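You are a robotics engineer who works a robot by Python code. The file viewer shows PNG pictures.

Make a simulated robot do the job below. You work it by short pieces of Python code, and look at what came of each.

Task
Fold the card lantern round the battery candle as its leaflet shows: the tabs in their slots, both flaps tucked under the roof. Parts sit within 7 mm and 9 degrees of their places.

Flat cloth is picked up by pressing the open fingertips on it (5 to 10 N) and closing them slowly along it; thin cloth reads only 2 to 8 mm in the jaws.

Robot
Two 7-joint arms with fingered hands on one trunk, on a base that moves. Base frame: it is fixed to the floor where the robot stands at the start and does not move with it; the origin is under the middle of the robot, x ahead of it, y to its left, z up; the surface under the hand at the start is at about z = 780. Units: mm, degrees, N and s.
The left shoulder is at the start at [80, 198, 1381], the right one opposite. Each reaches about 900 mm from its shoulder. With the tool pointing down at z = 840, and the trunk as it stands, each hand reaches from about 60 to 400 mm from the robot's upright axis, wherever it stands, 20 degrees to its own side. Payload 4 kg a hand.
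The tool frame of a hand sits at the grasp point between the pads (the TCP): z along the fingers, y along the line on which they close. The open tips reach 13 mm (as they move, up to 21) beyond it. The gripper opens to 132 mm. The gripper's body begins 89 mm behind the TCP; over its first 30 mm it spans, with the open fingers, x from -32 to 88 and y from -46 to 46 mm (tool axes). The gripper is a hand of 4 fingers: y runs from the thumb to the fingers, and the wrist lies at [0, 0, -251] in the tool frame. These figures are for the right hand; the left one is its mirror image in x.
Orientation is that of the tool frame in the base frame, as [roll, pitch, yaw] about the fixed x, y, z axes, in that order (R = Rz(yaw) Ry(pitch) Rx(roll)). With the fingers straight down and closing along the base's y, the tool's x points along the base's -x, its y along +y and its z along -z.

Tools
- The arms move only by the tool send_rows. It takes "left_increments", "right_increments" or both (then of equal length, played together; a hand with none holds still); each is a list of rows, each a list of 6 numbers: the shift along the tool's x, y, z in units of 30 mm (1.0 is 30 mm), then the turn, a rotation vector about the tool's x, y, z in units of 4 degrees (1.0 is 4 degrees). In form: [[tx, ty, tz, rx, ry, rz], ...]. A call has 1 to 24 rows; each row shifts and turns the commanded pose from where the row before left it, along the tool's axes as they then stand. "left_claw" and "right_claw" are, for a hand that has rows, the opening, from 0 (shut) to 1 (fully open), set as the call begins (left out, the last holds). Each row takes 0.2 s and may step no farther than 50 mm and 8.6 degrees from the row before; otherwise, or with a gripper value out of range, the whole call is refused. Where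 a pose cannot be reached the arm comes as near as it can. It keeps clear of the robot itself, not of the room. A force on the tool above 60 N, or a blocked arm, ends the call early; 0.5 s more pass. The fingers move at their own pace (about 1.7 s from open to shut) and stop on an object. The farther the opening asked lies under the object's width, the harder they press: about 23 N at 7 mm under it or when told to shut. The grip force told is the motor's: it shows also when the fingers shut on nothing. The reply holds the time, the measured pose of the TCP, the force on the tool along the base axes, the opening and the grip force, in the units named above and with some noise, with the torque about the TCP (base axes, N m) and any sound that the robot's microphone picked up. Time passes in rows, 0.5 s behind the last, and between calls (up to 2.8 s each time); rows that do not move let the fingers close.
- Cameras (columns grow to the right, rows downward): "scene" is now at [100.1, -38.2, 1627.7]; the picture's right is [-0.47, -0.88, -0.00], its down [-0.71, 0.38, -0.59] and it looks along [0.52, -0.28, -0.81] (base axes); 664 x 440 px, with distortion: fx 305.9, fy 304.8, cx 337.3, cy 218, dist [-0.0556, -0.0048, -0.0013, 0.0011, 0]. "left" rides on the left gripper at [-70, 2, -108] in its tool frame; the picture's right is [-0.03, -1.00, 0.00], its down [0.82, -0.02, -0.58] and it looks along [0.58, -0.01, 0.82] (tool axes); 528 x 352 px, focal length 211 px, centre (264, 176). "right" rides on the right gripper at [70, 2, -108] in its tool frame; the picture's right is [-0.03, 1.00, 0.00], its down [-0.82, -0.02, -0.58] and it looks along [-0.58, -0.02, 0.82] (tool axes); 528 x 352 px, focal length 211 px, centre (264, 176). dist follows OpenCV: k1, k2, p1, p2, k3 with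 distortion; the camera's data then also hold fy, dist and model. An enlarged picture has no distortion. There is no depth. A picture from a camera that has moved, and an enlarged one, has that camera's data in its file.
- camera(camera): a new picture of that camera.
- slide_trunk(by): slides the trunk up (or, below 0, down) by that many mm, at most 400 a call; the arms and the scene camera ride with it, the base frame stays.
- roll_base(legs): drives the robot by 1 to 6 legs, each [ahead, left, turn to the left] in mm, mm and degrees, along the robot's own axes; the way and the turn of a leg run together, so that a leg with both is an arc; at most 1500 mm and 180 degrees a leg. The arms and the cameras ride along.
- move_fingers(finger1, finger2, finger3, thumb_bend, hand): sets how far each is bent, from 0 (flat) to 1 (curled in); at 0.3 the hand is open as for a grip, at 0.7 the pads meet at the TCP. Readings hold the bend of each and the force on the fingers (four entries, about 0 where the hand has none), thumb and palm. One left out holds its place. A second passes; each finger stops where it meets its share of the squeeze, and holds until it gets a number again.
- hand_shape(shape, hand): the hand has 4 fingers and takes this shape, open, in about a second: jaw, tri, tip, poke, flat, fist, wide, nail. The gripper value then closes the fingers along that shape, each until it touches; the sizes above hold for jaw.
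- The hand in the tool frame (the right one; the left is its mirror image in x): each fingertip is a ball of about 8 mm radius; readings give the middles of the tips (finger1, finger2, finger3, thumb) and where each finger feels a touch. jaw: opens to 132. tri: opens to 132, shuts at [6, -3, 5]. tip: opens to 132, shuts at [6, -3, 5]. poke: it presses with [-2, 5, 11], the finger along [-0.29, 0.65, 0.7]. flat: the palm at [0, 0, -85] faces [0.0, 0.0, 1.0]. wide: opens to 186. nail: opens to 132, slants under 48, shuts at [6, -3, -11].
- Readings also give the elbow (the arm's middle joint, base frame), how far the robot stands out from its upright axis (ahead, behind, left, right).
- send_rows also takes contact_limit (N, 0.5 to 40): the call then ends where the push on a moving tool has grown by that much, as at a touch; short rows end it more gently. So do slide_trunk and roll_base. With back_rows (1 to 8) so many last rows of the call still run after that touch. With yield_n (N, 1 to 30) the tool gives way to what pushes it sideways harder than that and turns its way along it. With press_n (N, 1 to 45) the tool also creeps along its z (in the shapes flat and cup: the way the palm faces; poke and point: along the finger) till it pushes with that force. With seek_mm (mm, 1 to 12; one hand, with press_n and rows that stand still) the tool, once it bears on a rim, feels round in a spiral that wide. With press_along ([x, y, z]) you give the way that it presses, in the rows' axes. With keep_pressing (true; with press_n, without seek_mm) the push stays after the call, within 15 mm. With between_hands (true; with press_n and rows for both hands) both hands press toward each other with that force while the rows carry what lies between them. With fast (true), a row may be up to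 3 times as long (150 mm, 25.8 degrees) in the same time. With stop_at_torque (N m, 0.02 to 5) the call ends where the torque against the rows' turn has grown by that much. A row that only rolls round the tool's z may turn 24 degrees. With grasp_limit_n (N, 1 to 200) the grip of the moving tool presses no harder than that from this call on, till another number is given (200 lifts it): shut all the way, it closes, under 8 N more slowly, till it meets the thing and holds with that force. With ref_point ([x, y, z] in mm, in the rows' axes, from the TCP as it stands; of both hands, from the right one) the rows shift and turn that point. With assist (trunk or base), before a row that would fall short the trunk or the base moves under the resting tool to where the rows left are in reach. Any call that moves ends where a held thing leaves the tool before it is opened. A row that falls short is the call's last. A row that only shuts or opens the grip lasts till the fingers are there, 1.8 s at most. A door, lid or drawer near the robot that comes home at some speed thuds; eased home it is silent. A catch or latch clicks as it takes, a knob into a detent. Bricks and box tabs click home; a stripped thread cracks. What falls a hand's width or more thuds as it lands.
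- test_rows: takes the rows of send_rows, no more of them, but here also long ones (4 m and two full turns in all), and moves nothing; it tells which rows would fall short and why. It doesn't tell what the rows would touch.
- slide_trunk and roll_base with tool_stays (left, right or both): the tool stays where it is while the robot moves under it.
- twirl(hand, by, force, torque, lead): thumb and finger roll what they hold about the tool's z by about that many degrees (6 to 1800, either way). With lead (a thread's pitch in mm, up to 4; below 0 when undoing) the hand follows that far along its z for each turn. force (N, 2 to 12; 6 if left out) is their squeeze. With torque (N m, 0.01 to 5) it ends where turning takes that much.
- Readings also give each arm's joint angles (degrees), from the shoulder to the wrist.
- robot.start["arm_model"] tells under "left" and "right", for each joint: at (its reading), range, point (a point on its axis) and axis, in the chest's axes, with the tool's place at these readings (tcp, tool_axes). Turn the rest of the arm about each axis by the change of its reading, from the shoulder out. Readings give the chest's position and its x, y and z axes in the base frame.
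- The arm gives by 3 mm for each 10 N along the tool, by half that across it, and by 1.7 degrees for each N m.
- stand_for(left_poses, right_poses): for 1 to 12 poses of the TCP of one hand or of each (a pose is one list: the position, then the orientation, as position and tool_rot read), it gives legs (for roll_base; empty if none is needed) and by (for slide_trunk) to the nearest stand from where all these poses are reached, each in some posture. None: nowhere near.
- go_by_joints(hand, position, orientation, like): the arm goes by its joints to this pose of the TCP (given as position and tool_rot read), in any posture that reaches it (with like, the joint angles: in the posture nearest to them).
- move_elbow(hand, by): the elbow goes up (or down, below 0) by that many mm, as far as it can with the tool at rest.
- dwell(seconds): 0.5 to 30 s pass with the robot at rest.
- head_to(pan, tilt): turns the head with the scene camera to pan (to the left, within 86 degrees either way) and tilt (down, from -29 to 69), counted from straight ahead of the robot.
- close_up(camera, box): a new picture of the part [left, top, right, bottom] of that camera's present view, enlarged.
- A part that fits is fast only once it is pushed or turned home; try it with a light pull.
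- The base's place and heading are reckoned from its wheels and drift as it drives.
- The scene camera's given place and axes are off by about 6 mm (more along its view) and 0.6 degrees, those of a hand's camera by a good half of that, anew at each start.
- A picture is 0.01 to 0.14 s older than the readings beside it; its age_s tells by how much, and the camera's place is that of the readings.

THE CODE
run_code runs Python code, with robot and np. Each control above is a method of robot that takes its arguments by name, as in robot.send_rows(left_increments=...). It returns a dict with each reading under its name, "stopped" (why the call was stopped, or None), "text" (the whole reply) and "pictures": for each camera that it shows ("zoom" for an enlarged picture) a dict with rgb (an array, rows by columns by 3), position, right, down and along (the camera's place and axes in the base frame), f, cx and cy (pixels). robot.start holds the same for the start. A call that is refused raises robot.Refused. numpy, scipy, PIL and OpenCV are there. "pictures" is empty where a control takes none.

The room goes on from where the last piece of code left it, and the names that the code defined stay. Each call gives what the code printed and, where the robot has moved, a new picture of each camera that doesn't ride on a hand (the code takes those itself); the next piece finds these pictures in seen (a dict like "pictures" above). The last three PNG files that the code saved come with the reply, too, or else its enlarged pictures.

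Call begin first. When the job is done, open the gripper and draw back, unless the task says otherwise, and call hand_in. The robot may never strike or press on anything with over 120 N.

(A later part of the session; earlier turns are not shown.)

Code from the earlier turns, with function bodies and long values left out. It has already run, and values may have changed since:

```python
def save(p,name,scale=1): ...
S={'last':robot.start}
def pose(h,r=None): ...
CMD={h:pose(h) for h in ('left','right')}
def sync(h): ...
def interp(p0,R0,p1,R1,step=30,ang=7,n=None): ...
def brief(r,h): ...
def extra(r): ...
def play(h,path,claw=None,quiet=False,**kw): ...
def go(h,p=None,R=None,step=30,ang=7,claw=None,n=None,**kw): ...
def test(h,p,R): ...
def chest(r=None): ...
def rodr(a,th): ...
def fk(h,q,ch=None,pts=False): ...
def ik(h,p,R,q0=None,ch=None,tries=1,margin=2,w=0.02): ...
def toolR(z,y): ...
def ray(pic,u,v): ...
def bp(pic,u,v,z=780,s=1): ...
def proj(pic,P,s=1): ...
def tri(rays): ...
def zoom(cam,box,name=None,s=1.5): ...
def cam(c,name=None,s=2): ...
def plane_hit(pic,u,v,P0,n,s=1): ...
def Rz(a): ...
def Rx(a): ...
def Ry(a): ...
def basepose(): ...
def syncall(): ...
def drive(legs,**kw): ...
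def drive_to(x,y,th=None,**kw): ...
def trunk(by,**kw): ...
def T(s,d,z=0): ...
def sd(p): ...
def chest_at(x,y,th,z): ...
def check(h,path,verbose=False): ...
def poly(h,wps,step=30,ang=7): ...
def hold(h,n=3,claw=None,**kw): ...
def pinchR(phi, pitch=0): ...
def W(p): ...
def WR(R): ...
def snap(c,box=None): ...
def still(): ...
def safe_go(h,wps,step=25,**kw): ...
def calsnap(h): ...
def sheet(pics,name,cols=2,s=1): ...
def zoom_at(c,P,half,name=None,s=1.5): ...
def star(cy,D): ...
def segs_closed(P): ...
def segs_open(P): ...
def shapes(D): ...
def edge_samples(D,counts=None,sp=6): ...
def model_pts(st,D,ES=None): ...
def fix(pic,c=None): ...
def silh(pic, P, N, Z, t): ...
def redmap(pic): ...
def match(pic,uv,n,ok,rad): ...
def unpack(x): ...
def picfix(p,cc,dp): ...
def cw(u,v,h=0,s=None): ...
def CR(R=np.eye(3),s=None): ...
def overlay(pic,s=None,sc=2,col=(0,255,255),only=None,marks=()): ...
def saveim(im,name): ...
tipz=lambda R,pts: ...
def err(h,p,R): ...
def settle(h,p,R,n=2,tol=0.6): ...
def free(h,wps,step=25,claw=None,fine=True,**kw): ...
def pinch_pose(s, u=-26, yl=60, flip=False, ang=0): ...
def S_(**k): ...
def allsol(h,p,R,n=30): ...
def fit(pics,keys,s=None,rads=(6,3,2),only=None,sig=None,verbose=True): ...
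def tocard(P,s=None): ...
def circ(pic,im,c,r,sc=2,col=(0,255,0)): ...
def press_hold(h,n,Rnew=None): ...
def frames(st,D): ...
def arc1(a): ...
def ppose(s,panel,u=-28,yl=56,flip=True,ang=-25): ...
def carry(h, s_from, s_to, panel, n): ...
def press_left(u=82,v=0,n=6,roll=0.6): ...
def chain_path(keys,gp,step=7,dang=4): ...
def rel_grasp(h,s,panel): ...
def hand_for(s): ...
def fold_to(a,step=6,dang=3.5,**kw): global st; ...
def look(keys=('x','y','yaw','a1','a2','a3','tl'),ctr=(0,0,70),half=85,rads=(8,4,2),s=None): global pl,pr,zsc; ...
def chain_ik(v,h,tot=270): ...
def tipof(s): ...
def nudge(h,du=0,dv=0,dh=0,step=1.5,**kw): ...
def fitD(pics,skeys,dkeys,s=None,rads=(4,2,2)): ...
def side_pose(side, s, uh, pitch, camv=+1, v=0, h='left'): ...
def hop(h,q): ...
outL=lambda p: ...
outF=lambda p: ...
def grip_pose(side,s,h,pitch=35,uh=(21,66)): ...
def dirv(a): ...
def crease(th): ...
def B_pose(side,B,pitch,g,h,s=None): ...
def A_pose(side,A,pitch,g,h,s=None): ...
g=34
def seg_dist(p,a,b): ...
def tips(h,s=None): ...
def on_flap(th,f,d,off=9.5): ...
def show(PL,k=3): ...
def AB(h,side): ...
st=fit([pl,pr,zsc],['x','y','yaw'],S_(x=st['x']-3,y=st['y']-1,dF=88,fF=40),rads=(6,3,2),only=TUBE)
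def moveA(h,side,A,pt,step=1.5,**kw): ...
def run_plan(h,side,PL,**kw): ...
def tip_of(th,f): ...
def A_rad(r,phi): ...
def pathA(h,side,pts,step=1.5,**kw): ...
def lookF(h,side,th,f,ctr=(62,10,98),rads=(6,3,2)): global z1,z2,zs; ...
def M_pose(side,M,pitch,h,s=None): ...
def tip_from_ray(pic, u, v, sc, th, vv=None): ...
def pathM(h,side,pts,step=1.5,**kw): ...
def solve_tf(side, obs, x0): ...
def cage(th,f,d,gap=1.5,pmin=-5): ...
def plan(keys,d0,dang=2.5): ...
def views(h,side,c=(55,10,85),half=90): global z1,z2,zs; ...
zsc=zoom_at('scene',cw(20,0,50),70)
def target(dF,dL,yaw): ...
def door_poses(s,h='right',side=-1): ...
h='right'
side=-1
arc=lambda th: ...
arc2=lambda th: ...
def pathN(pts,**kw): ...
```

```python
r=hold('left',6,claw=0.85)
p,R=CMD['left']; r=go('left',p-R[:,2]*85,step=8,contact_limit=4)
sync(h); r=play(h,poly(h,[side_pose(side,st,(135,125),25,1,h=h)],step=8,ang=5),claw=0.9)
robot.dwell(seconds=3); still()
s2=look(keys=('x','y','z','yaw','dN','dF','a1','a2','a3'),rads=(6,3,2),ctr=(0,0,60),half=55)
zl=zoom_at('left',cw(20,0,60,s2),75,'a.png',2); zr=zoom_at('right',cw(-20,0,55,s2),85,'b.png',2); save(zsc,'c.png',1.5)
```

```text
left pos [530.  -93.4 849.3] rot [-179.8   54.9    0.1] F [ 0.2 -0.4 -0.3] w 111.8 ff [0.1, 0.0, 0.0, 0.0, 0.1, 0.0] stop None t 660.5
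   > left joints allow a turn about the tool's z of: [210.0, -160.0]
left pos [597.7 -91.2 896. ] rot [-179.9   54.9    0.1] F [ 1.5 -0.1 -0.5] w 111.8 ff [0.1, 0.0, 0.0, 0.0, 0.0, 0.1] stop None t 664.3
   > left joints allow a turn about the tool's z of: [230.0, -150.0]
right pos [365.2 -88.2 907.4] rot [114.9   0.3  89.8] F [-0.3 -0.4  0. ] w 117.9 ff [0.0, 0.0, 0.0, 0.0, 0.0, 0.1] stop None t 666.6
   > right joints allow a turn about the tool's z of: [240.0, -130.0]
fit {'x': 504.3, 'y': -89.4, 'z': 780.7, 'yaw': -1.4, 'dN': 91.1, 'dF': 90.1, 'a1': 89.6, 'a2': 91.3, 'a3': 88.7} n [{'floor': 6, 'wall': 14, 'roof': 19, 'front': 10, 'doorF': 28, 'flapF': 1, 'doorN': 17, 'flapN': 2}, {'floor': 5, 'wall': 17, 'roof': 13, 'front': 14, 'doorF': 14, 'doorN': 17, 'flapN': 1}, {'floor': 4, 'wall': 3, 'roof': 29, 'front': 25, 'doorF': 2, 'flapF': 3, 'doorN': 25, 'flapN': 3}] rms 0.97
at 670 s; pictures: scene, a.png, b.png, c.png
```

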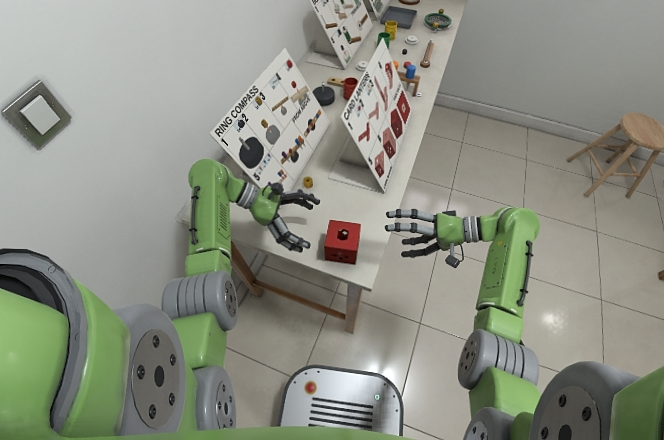

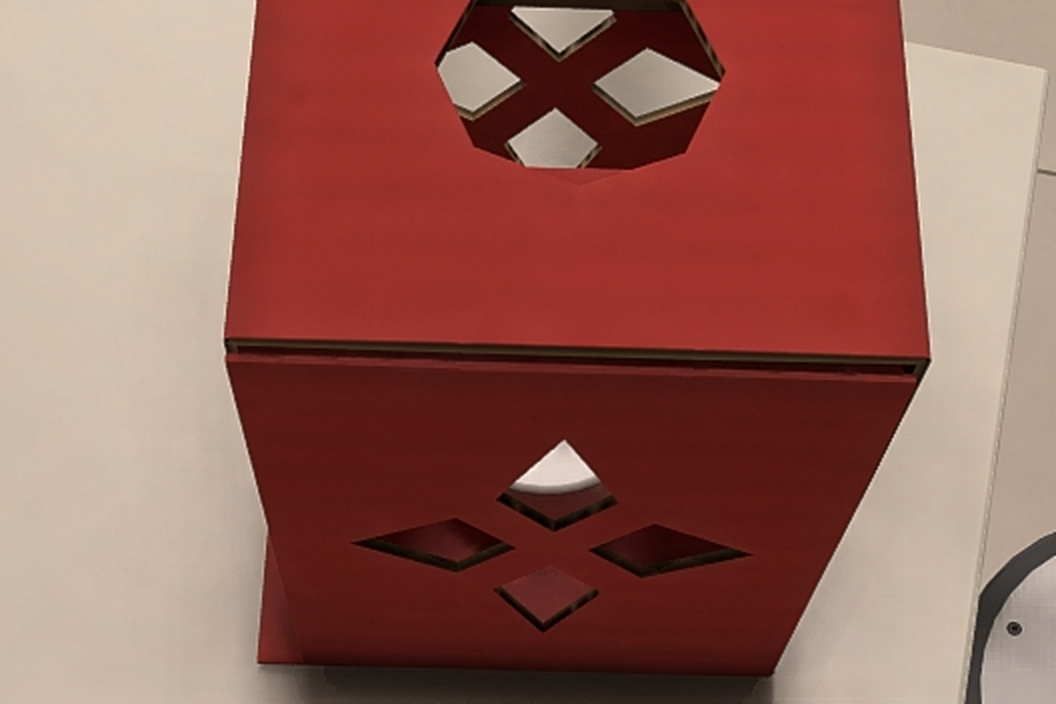

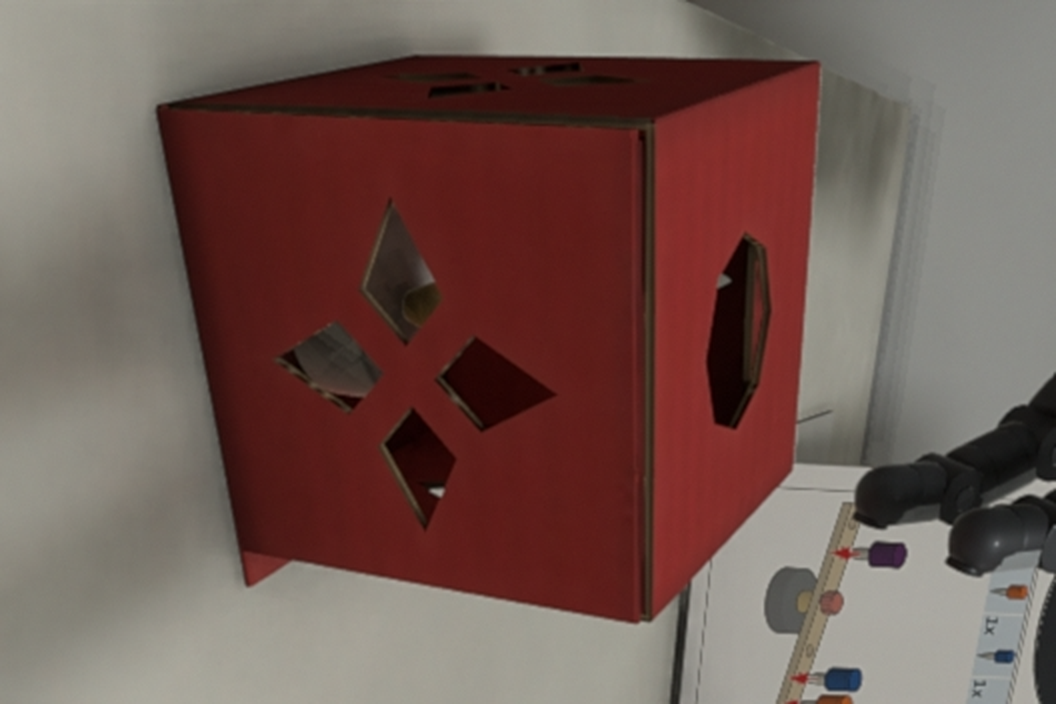

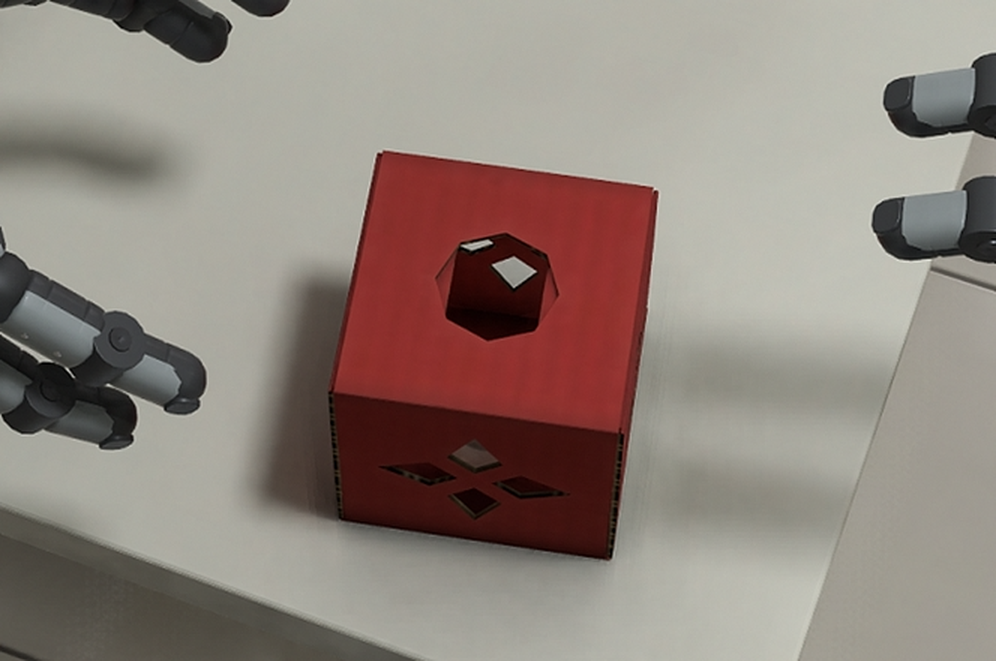

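```python
for k in ('x','y','yaw'): st[k]=s2[k]
_,Rt=grip_pose(-1,st,'right',pitch=55)
pt_=cw(0,0,285)-Rt@np.array([70,2,-108.])
sync(h); path=poly(h,[(cw(-125,0,175),None),(cw(-110,0,185),Rt),(pt_,Rt)],step=15,ang=7); w,qs=check(h,path); print(w,tocard(pt_),qs[-1].round(),[fk(h,q,None,True)[2][5].round() for q in qs[::4]])
if w<1:
    r=play(h,path,contact_limit=4); r=hold(h,3)
    pr=snap('right'); pl=snap('left'); zsc=zoom_at('scene',cw(0,0,60),55)
    s2=fit([pl,pr],['x','y','z','yaw'],st,rads=(6,3,2))
    zr=zoom_at('right',cw(0,0,50,s2),80); im=overlay(zr,s2,2,only=['roof']); circ(zr,im,cw(0,0,18.6,s=s2),19); circ(zr,im,cw(0,0,25,s=s2),7,col=(255,255,0)); saveim(im,'a.png'); save(zr,'b.png',2)
```

```text
0.0017884412079464157 [  4.61   2.   156.38] [ -15.  -17.   71.   52.   71. -114.   61.] [array([ 141.,  -87., 1025.]), array([ 156.,  -78., 1069.]), array([ 180.,  -59., 1102.]), array([ 211.,  -58., 1137.]), array([ 243.,  -76., 1166.]), array([ 293.,  -84., 1160.]), array([ 351.,  -84., 1146.])]
right pos [507.8 -87.8 935.8] rot [-179.6  -35.1   -1.6] F [-1.2 -0.2 -0.1] w 117.9 ff [0.0, 0.0, 0.1, 0.1, 0.1, 0.0] stop None t 681.1
   > right joints allow a turn about the tool's z of: [120.0, -250.0]
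right pos [507.5 -87.1 935.3] rot [-179.6  -35.1   -1.6] F [ 0.8 -0.1  0.8] w 117.9 ff [0.0, 0.0, 0.1, 0.1, 0.0, 0.0] stop None t 681.7
   > right joints allow a turn about the tool's z of: [120.0, -250.0]
fit {'x': 506.3, 'y': -90.7, 'z': 781.7, 'yaw': -0.2} n [{'floor': 7, 'wall': 14, 'roof': 19, 'front': 11, 'doorF': 23, 'flapF': 1, 'doorN': 18, 'flapN': 2}, {'wall': 1, 'roof': 15, 'doorF': 1, 'flapF': 1, 'doorN': 2, 'flapN': 1}] rms 0.98
at 682 s; pictures: scene, a.png, b.png
```

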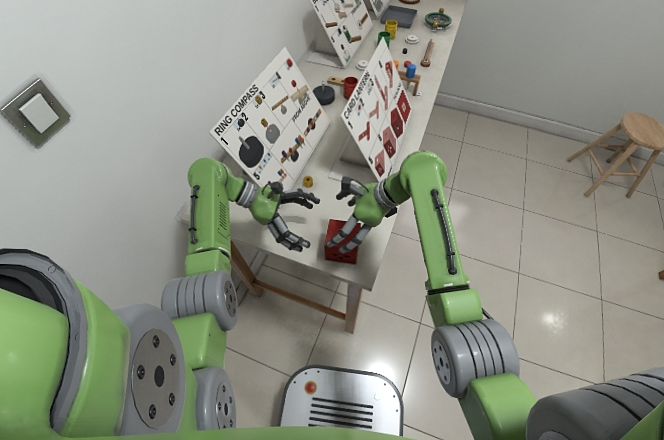

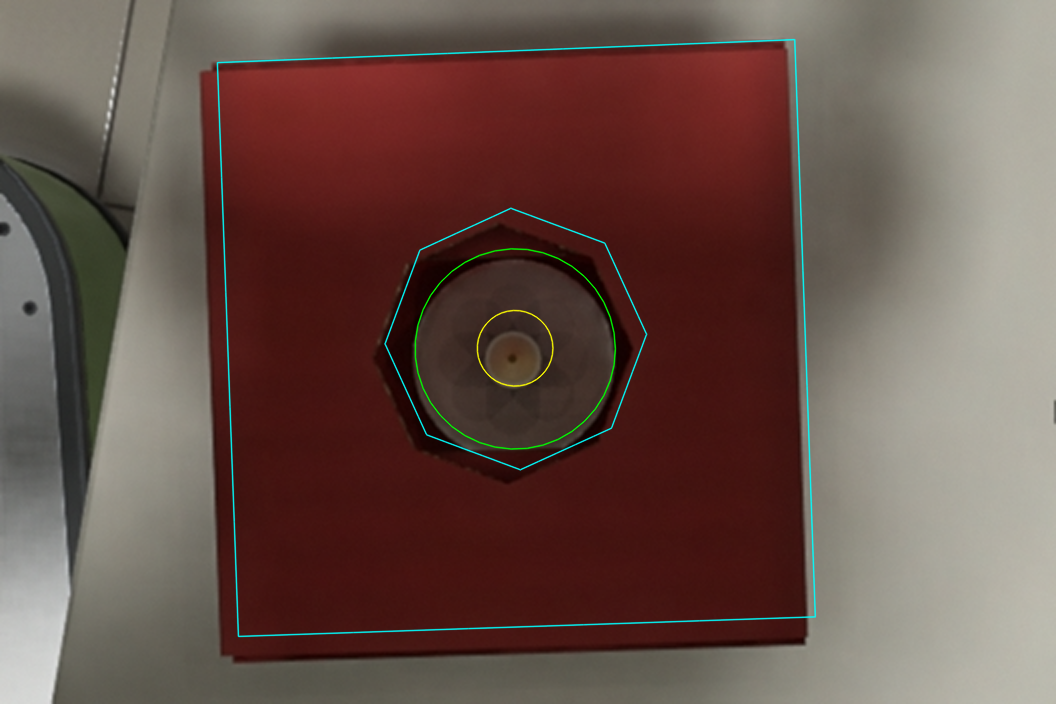

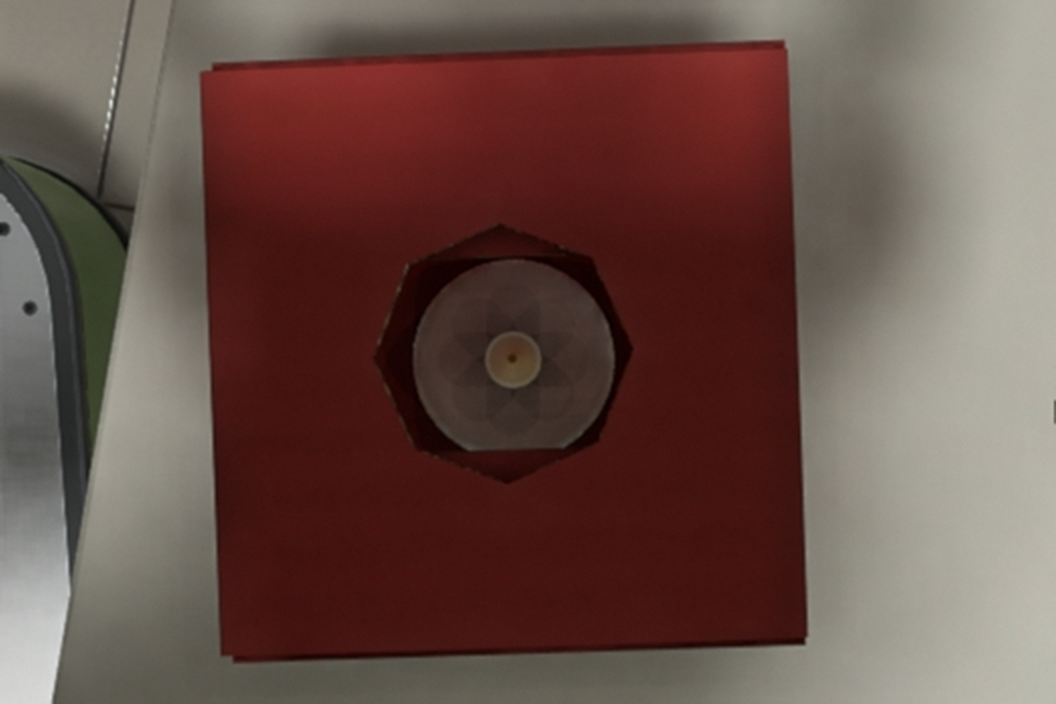

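```python
sync(h); r=hold(h,4,claw=0.35)
r=nudge(h,dv=-95,step=10,contact_limit=3); r=hold(h,2)
zr=zoom_at('right',cw(0,-42,10),55,'a.png',2)
r=nudge(h,dv=95,step=12,contact_limit=3)
r=go(h,cw(-150,30,215),step=15,claw=0.9,contact_limit=4)
sync('left'); r=go('left',cw(110,95,195),step=12,contact_limit=4)
robot.dwell(seconds=3); still()
zsc=zoom_at('scene',cw(0,0,60),55,'b.png'); zw=zoom_at('scene',cw(60,-200,60),170,'c.png')
s2=fit([zsc,snap('right')],['x','y','yaw','dN','dF'],st,rads=(6,3,2))
```

```text
right pos [507.5 -87.1 935.3] rot [-179.6  -35.1   -1.6] F [ 0.8  0.1 -0.4] w 45.2 ff [0.1, 0.0, 0.0, 0.0, 0.0, 0.0] stop None t 684.3
   > right joints allow a turn about the tool's z of: [120.0, -250.0]
right pos [ 505.  -184.5  936.4] rot [-179.6  -35.1   -1.5] F [0.2 0.1 0.3] w 45.3 ff [0.1, 0.1, 0.0, 0.0, 0.0, 0.0] stop None t 688.6
   > right joints allow a turn about the tool's z of: [130.0, -240.0]
right pos [ 504.9 -184.3  936.4] rot [-179.6  -35.1   -1.6] F [1.2 0.3 0.9] w 45.3 ff [0.0, 0.1, 0.1, 0.0, 0.0, 0.0] stop None t 689.1
   > right joints allow a turn about the tool's z of: [130.0, -240.0]
right pos [507.3 -88.3 936.3] rot [-179.7  -35.2   -1.4] F [-0.3 -0.7  0.1] w 45.3 ff [0.1, 0.0, 0.0, 0.0, 0.0, 0.1] stop None t 693.5
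   > right joints allow a turn about the tool's z of: [120.0, -250.0]
right pos [356.2 -57.4 995.7] rot [-179.5  -35.3   -1.5] F [-0.2  0.3 -0.5] w 118.7 ff [0.0, 0.0, 0.0, 0.0, 0.0, 0.0] stop None t 700.8
   > right joints allow a turn about the tool's z of: [110.0, -260.0]
left pos [614.5   1.2 975.1] rot [-179.8   54.9    0.1] F [-0.6 -0.6 -0.4] w 111.8 ff [0.0, 0.0, 0.0, 0.0, 0.0, 0.0] stop None t 706.3
   > left joints allow a turn about the tool's z of: [230.0, -110.0]
fit {'x': 503.7, 'y': -88.7, 'yaw': 2.1, 'dN': 90.5, 'dF': 93.1} n [{'floor': 3, 'wall': 3, 'roof': 29, 'front': 27, 'flapF': 1, 'flapN': 2}, {'floor': 4, 'wall': 28, 'roof': 14, 'front': 13, 'doorF': 16, 'flapF': 1, 'doorN': 27}] rms 1.04
at 710 s; pictures: scene, a.png, b.png, c.png
```

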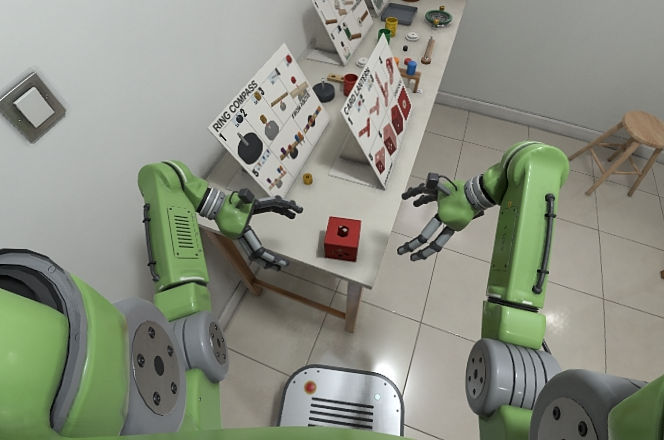

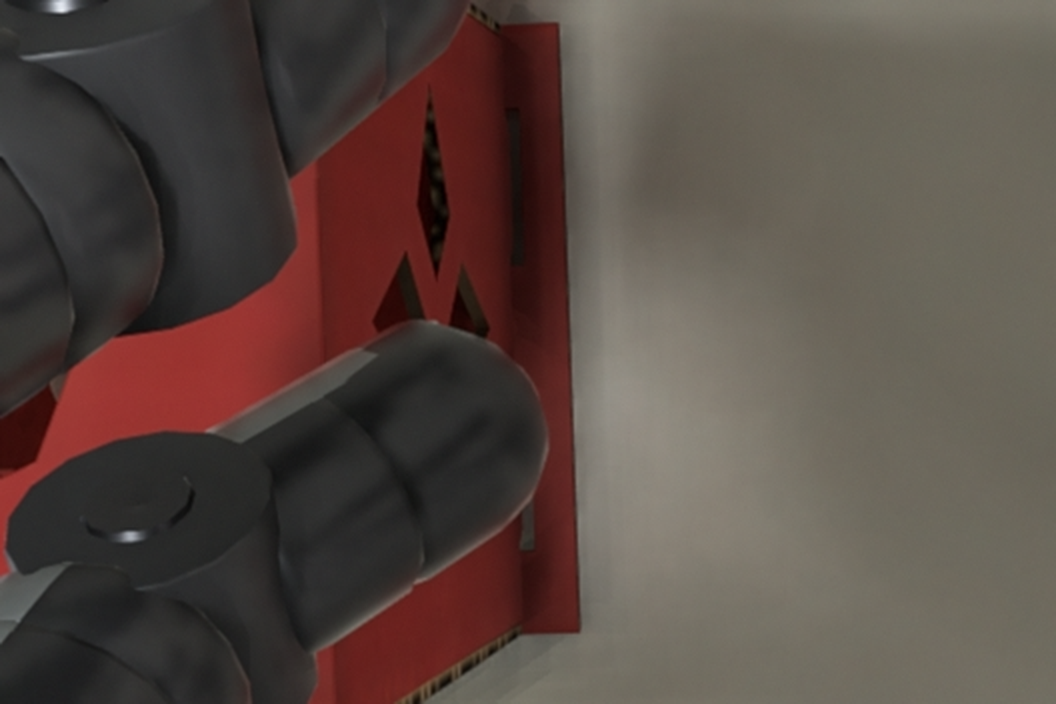

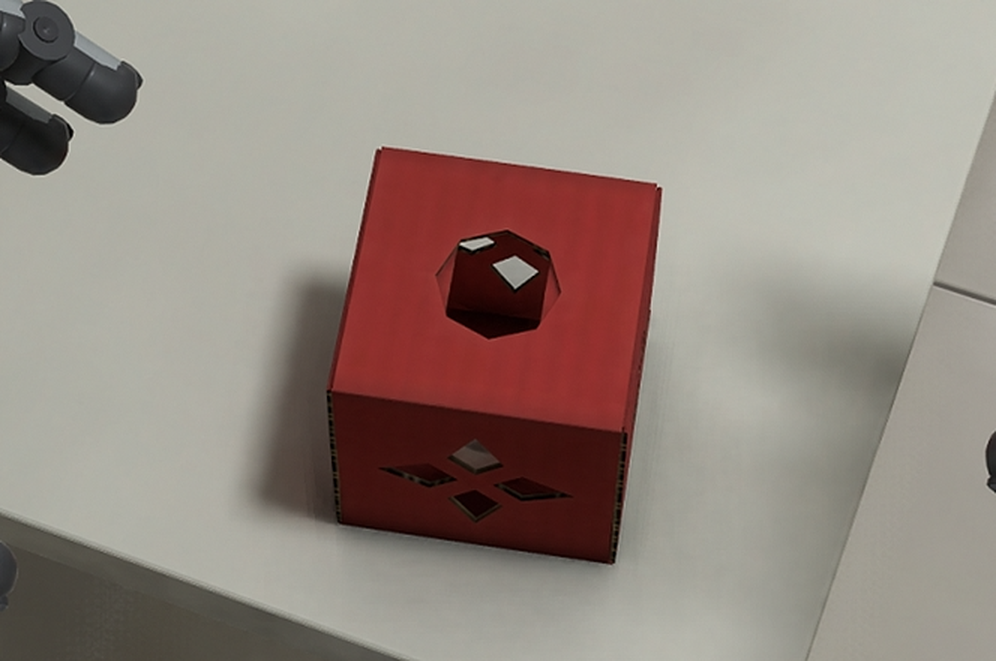

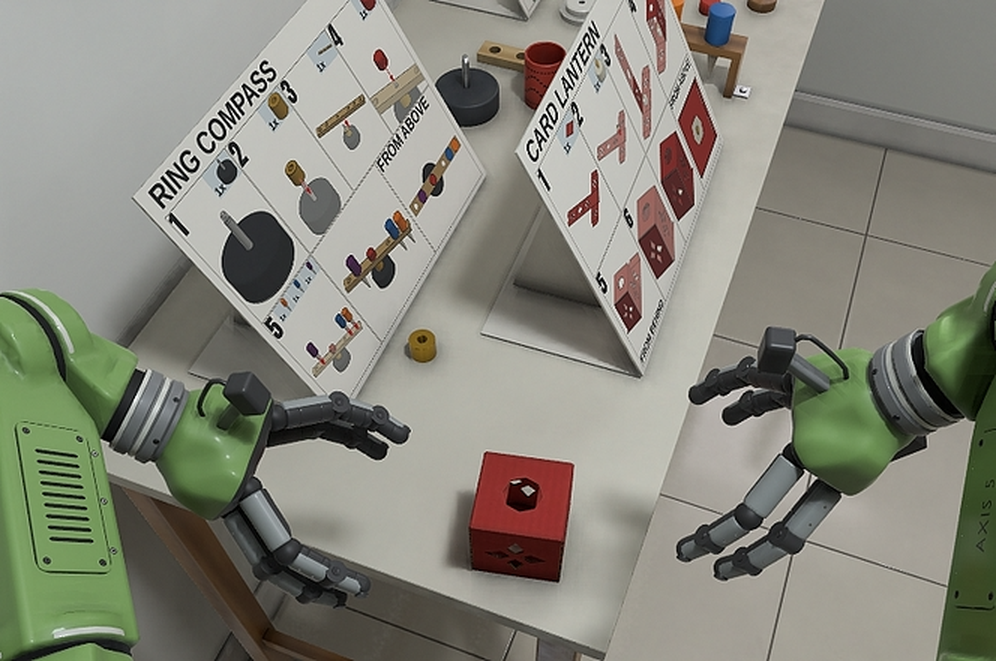

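Request:
hand_in()

```text
Handed in.
```

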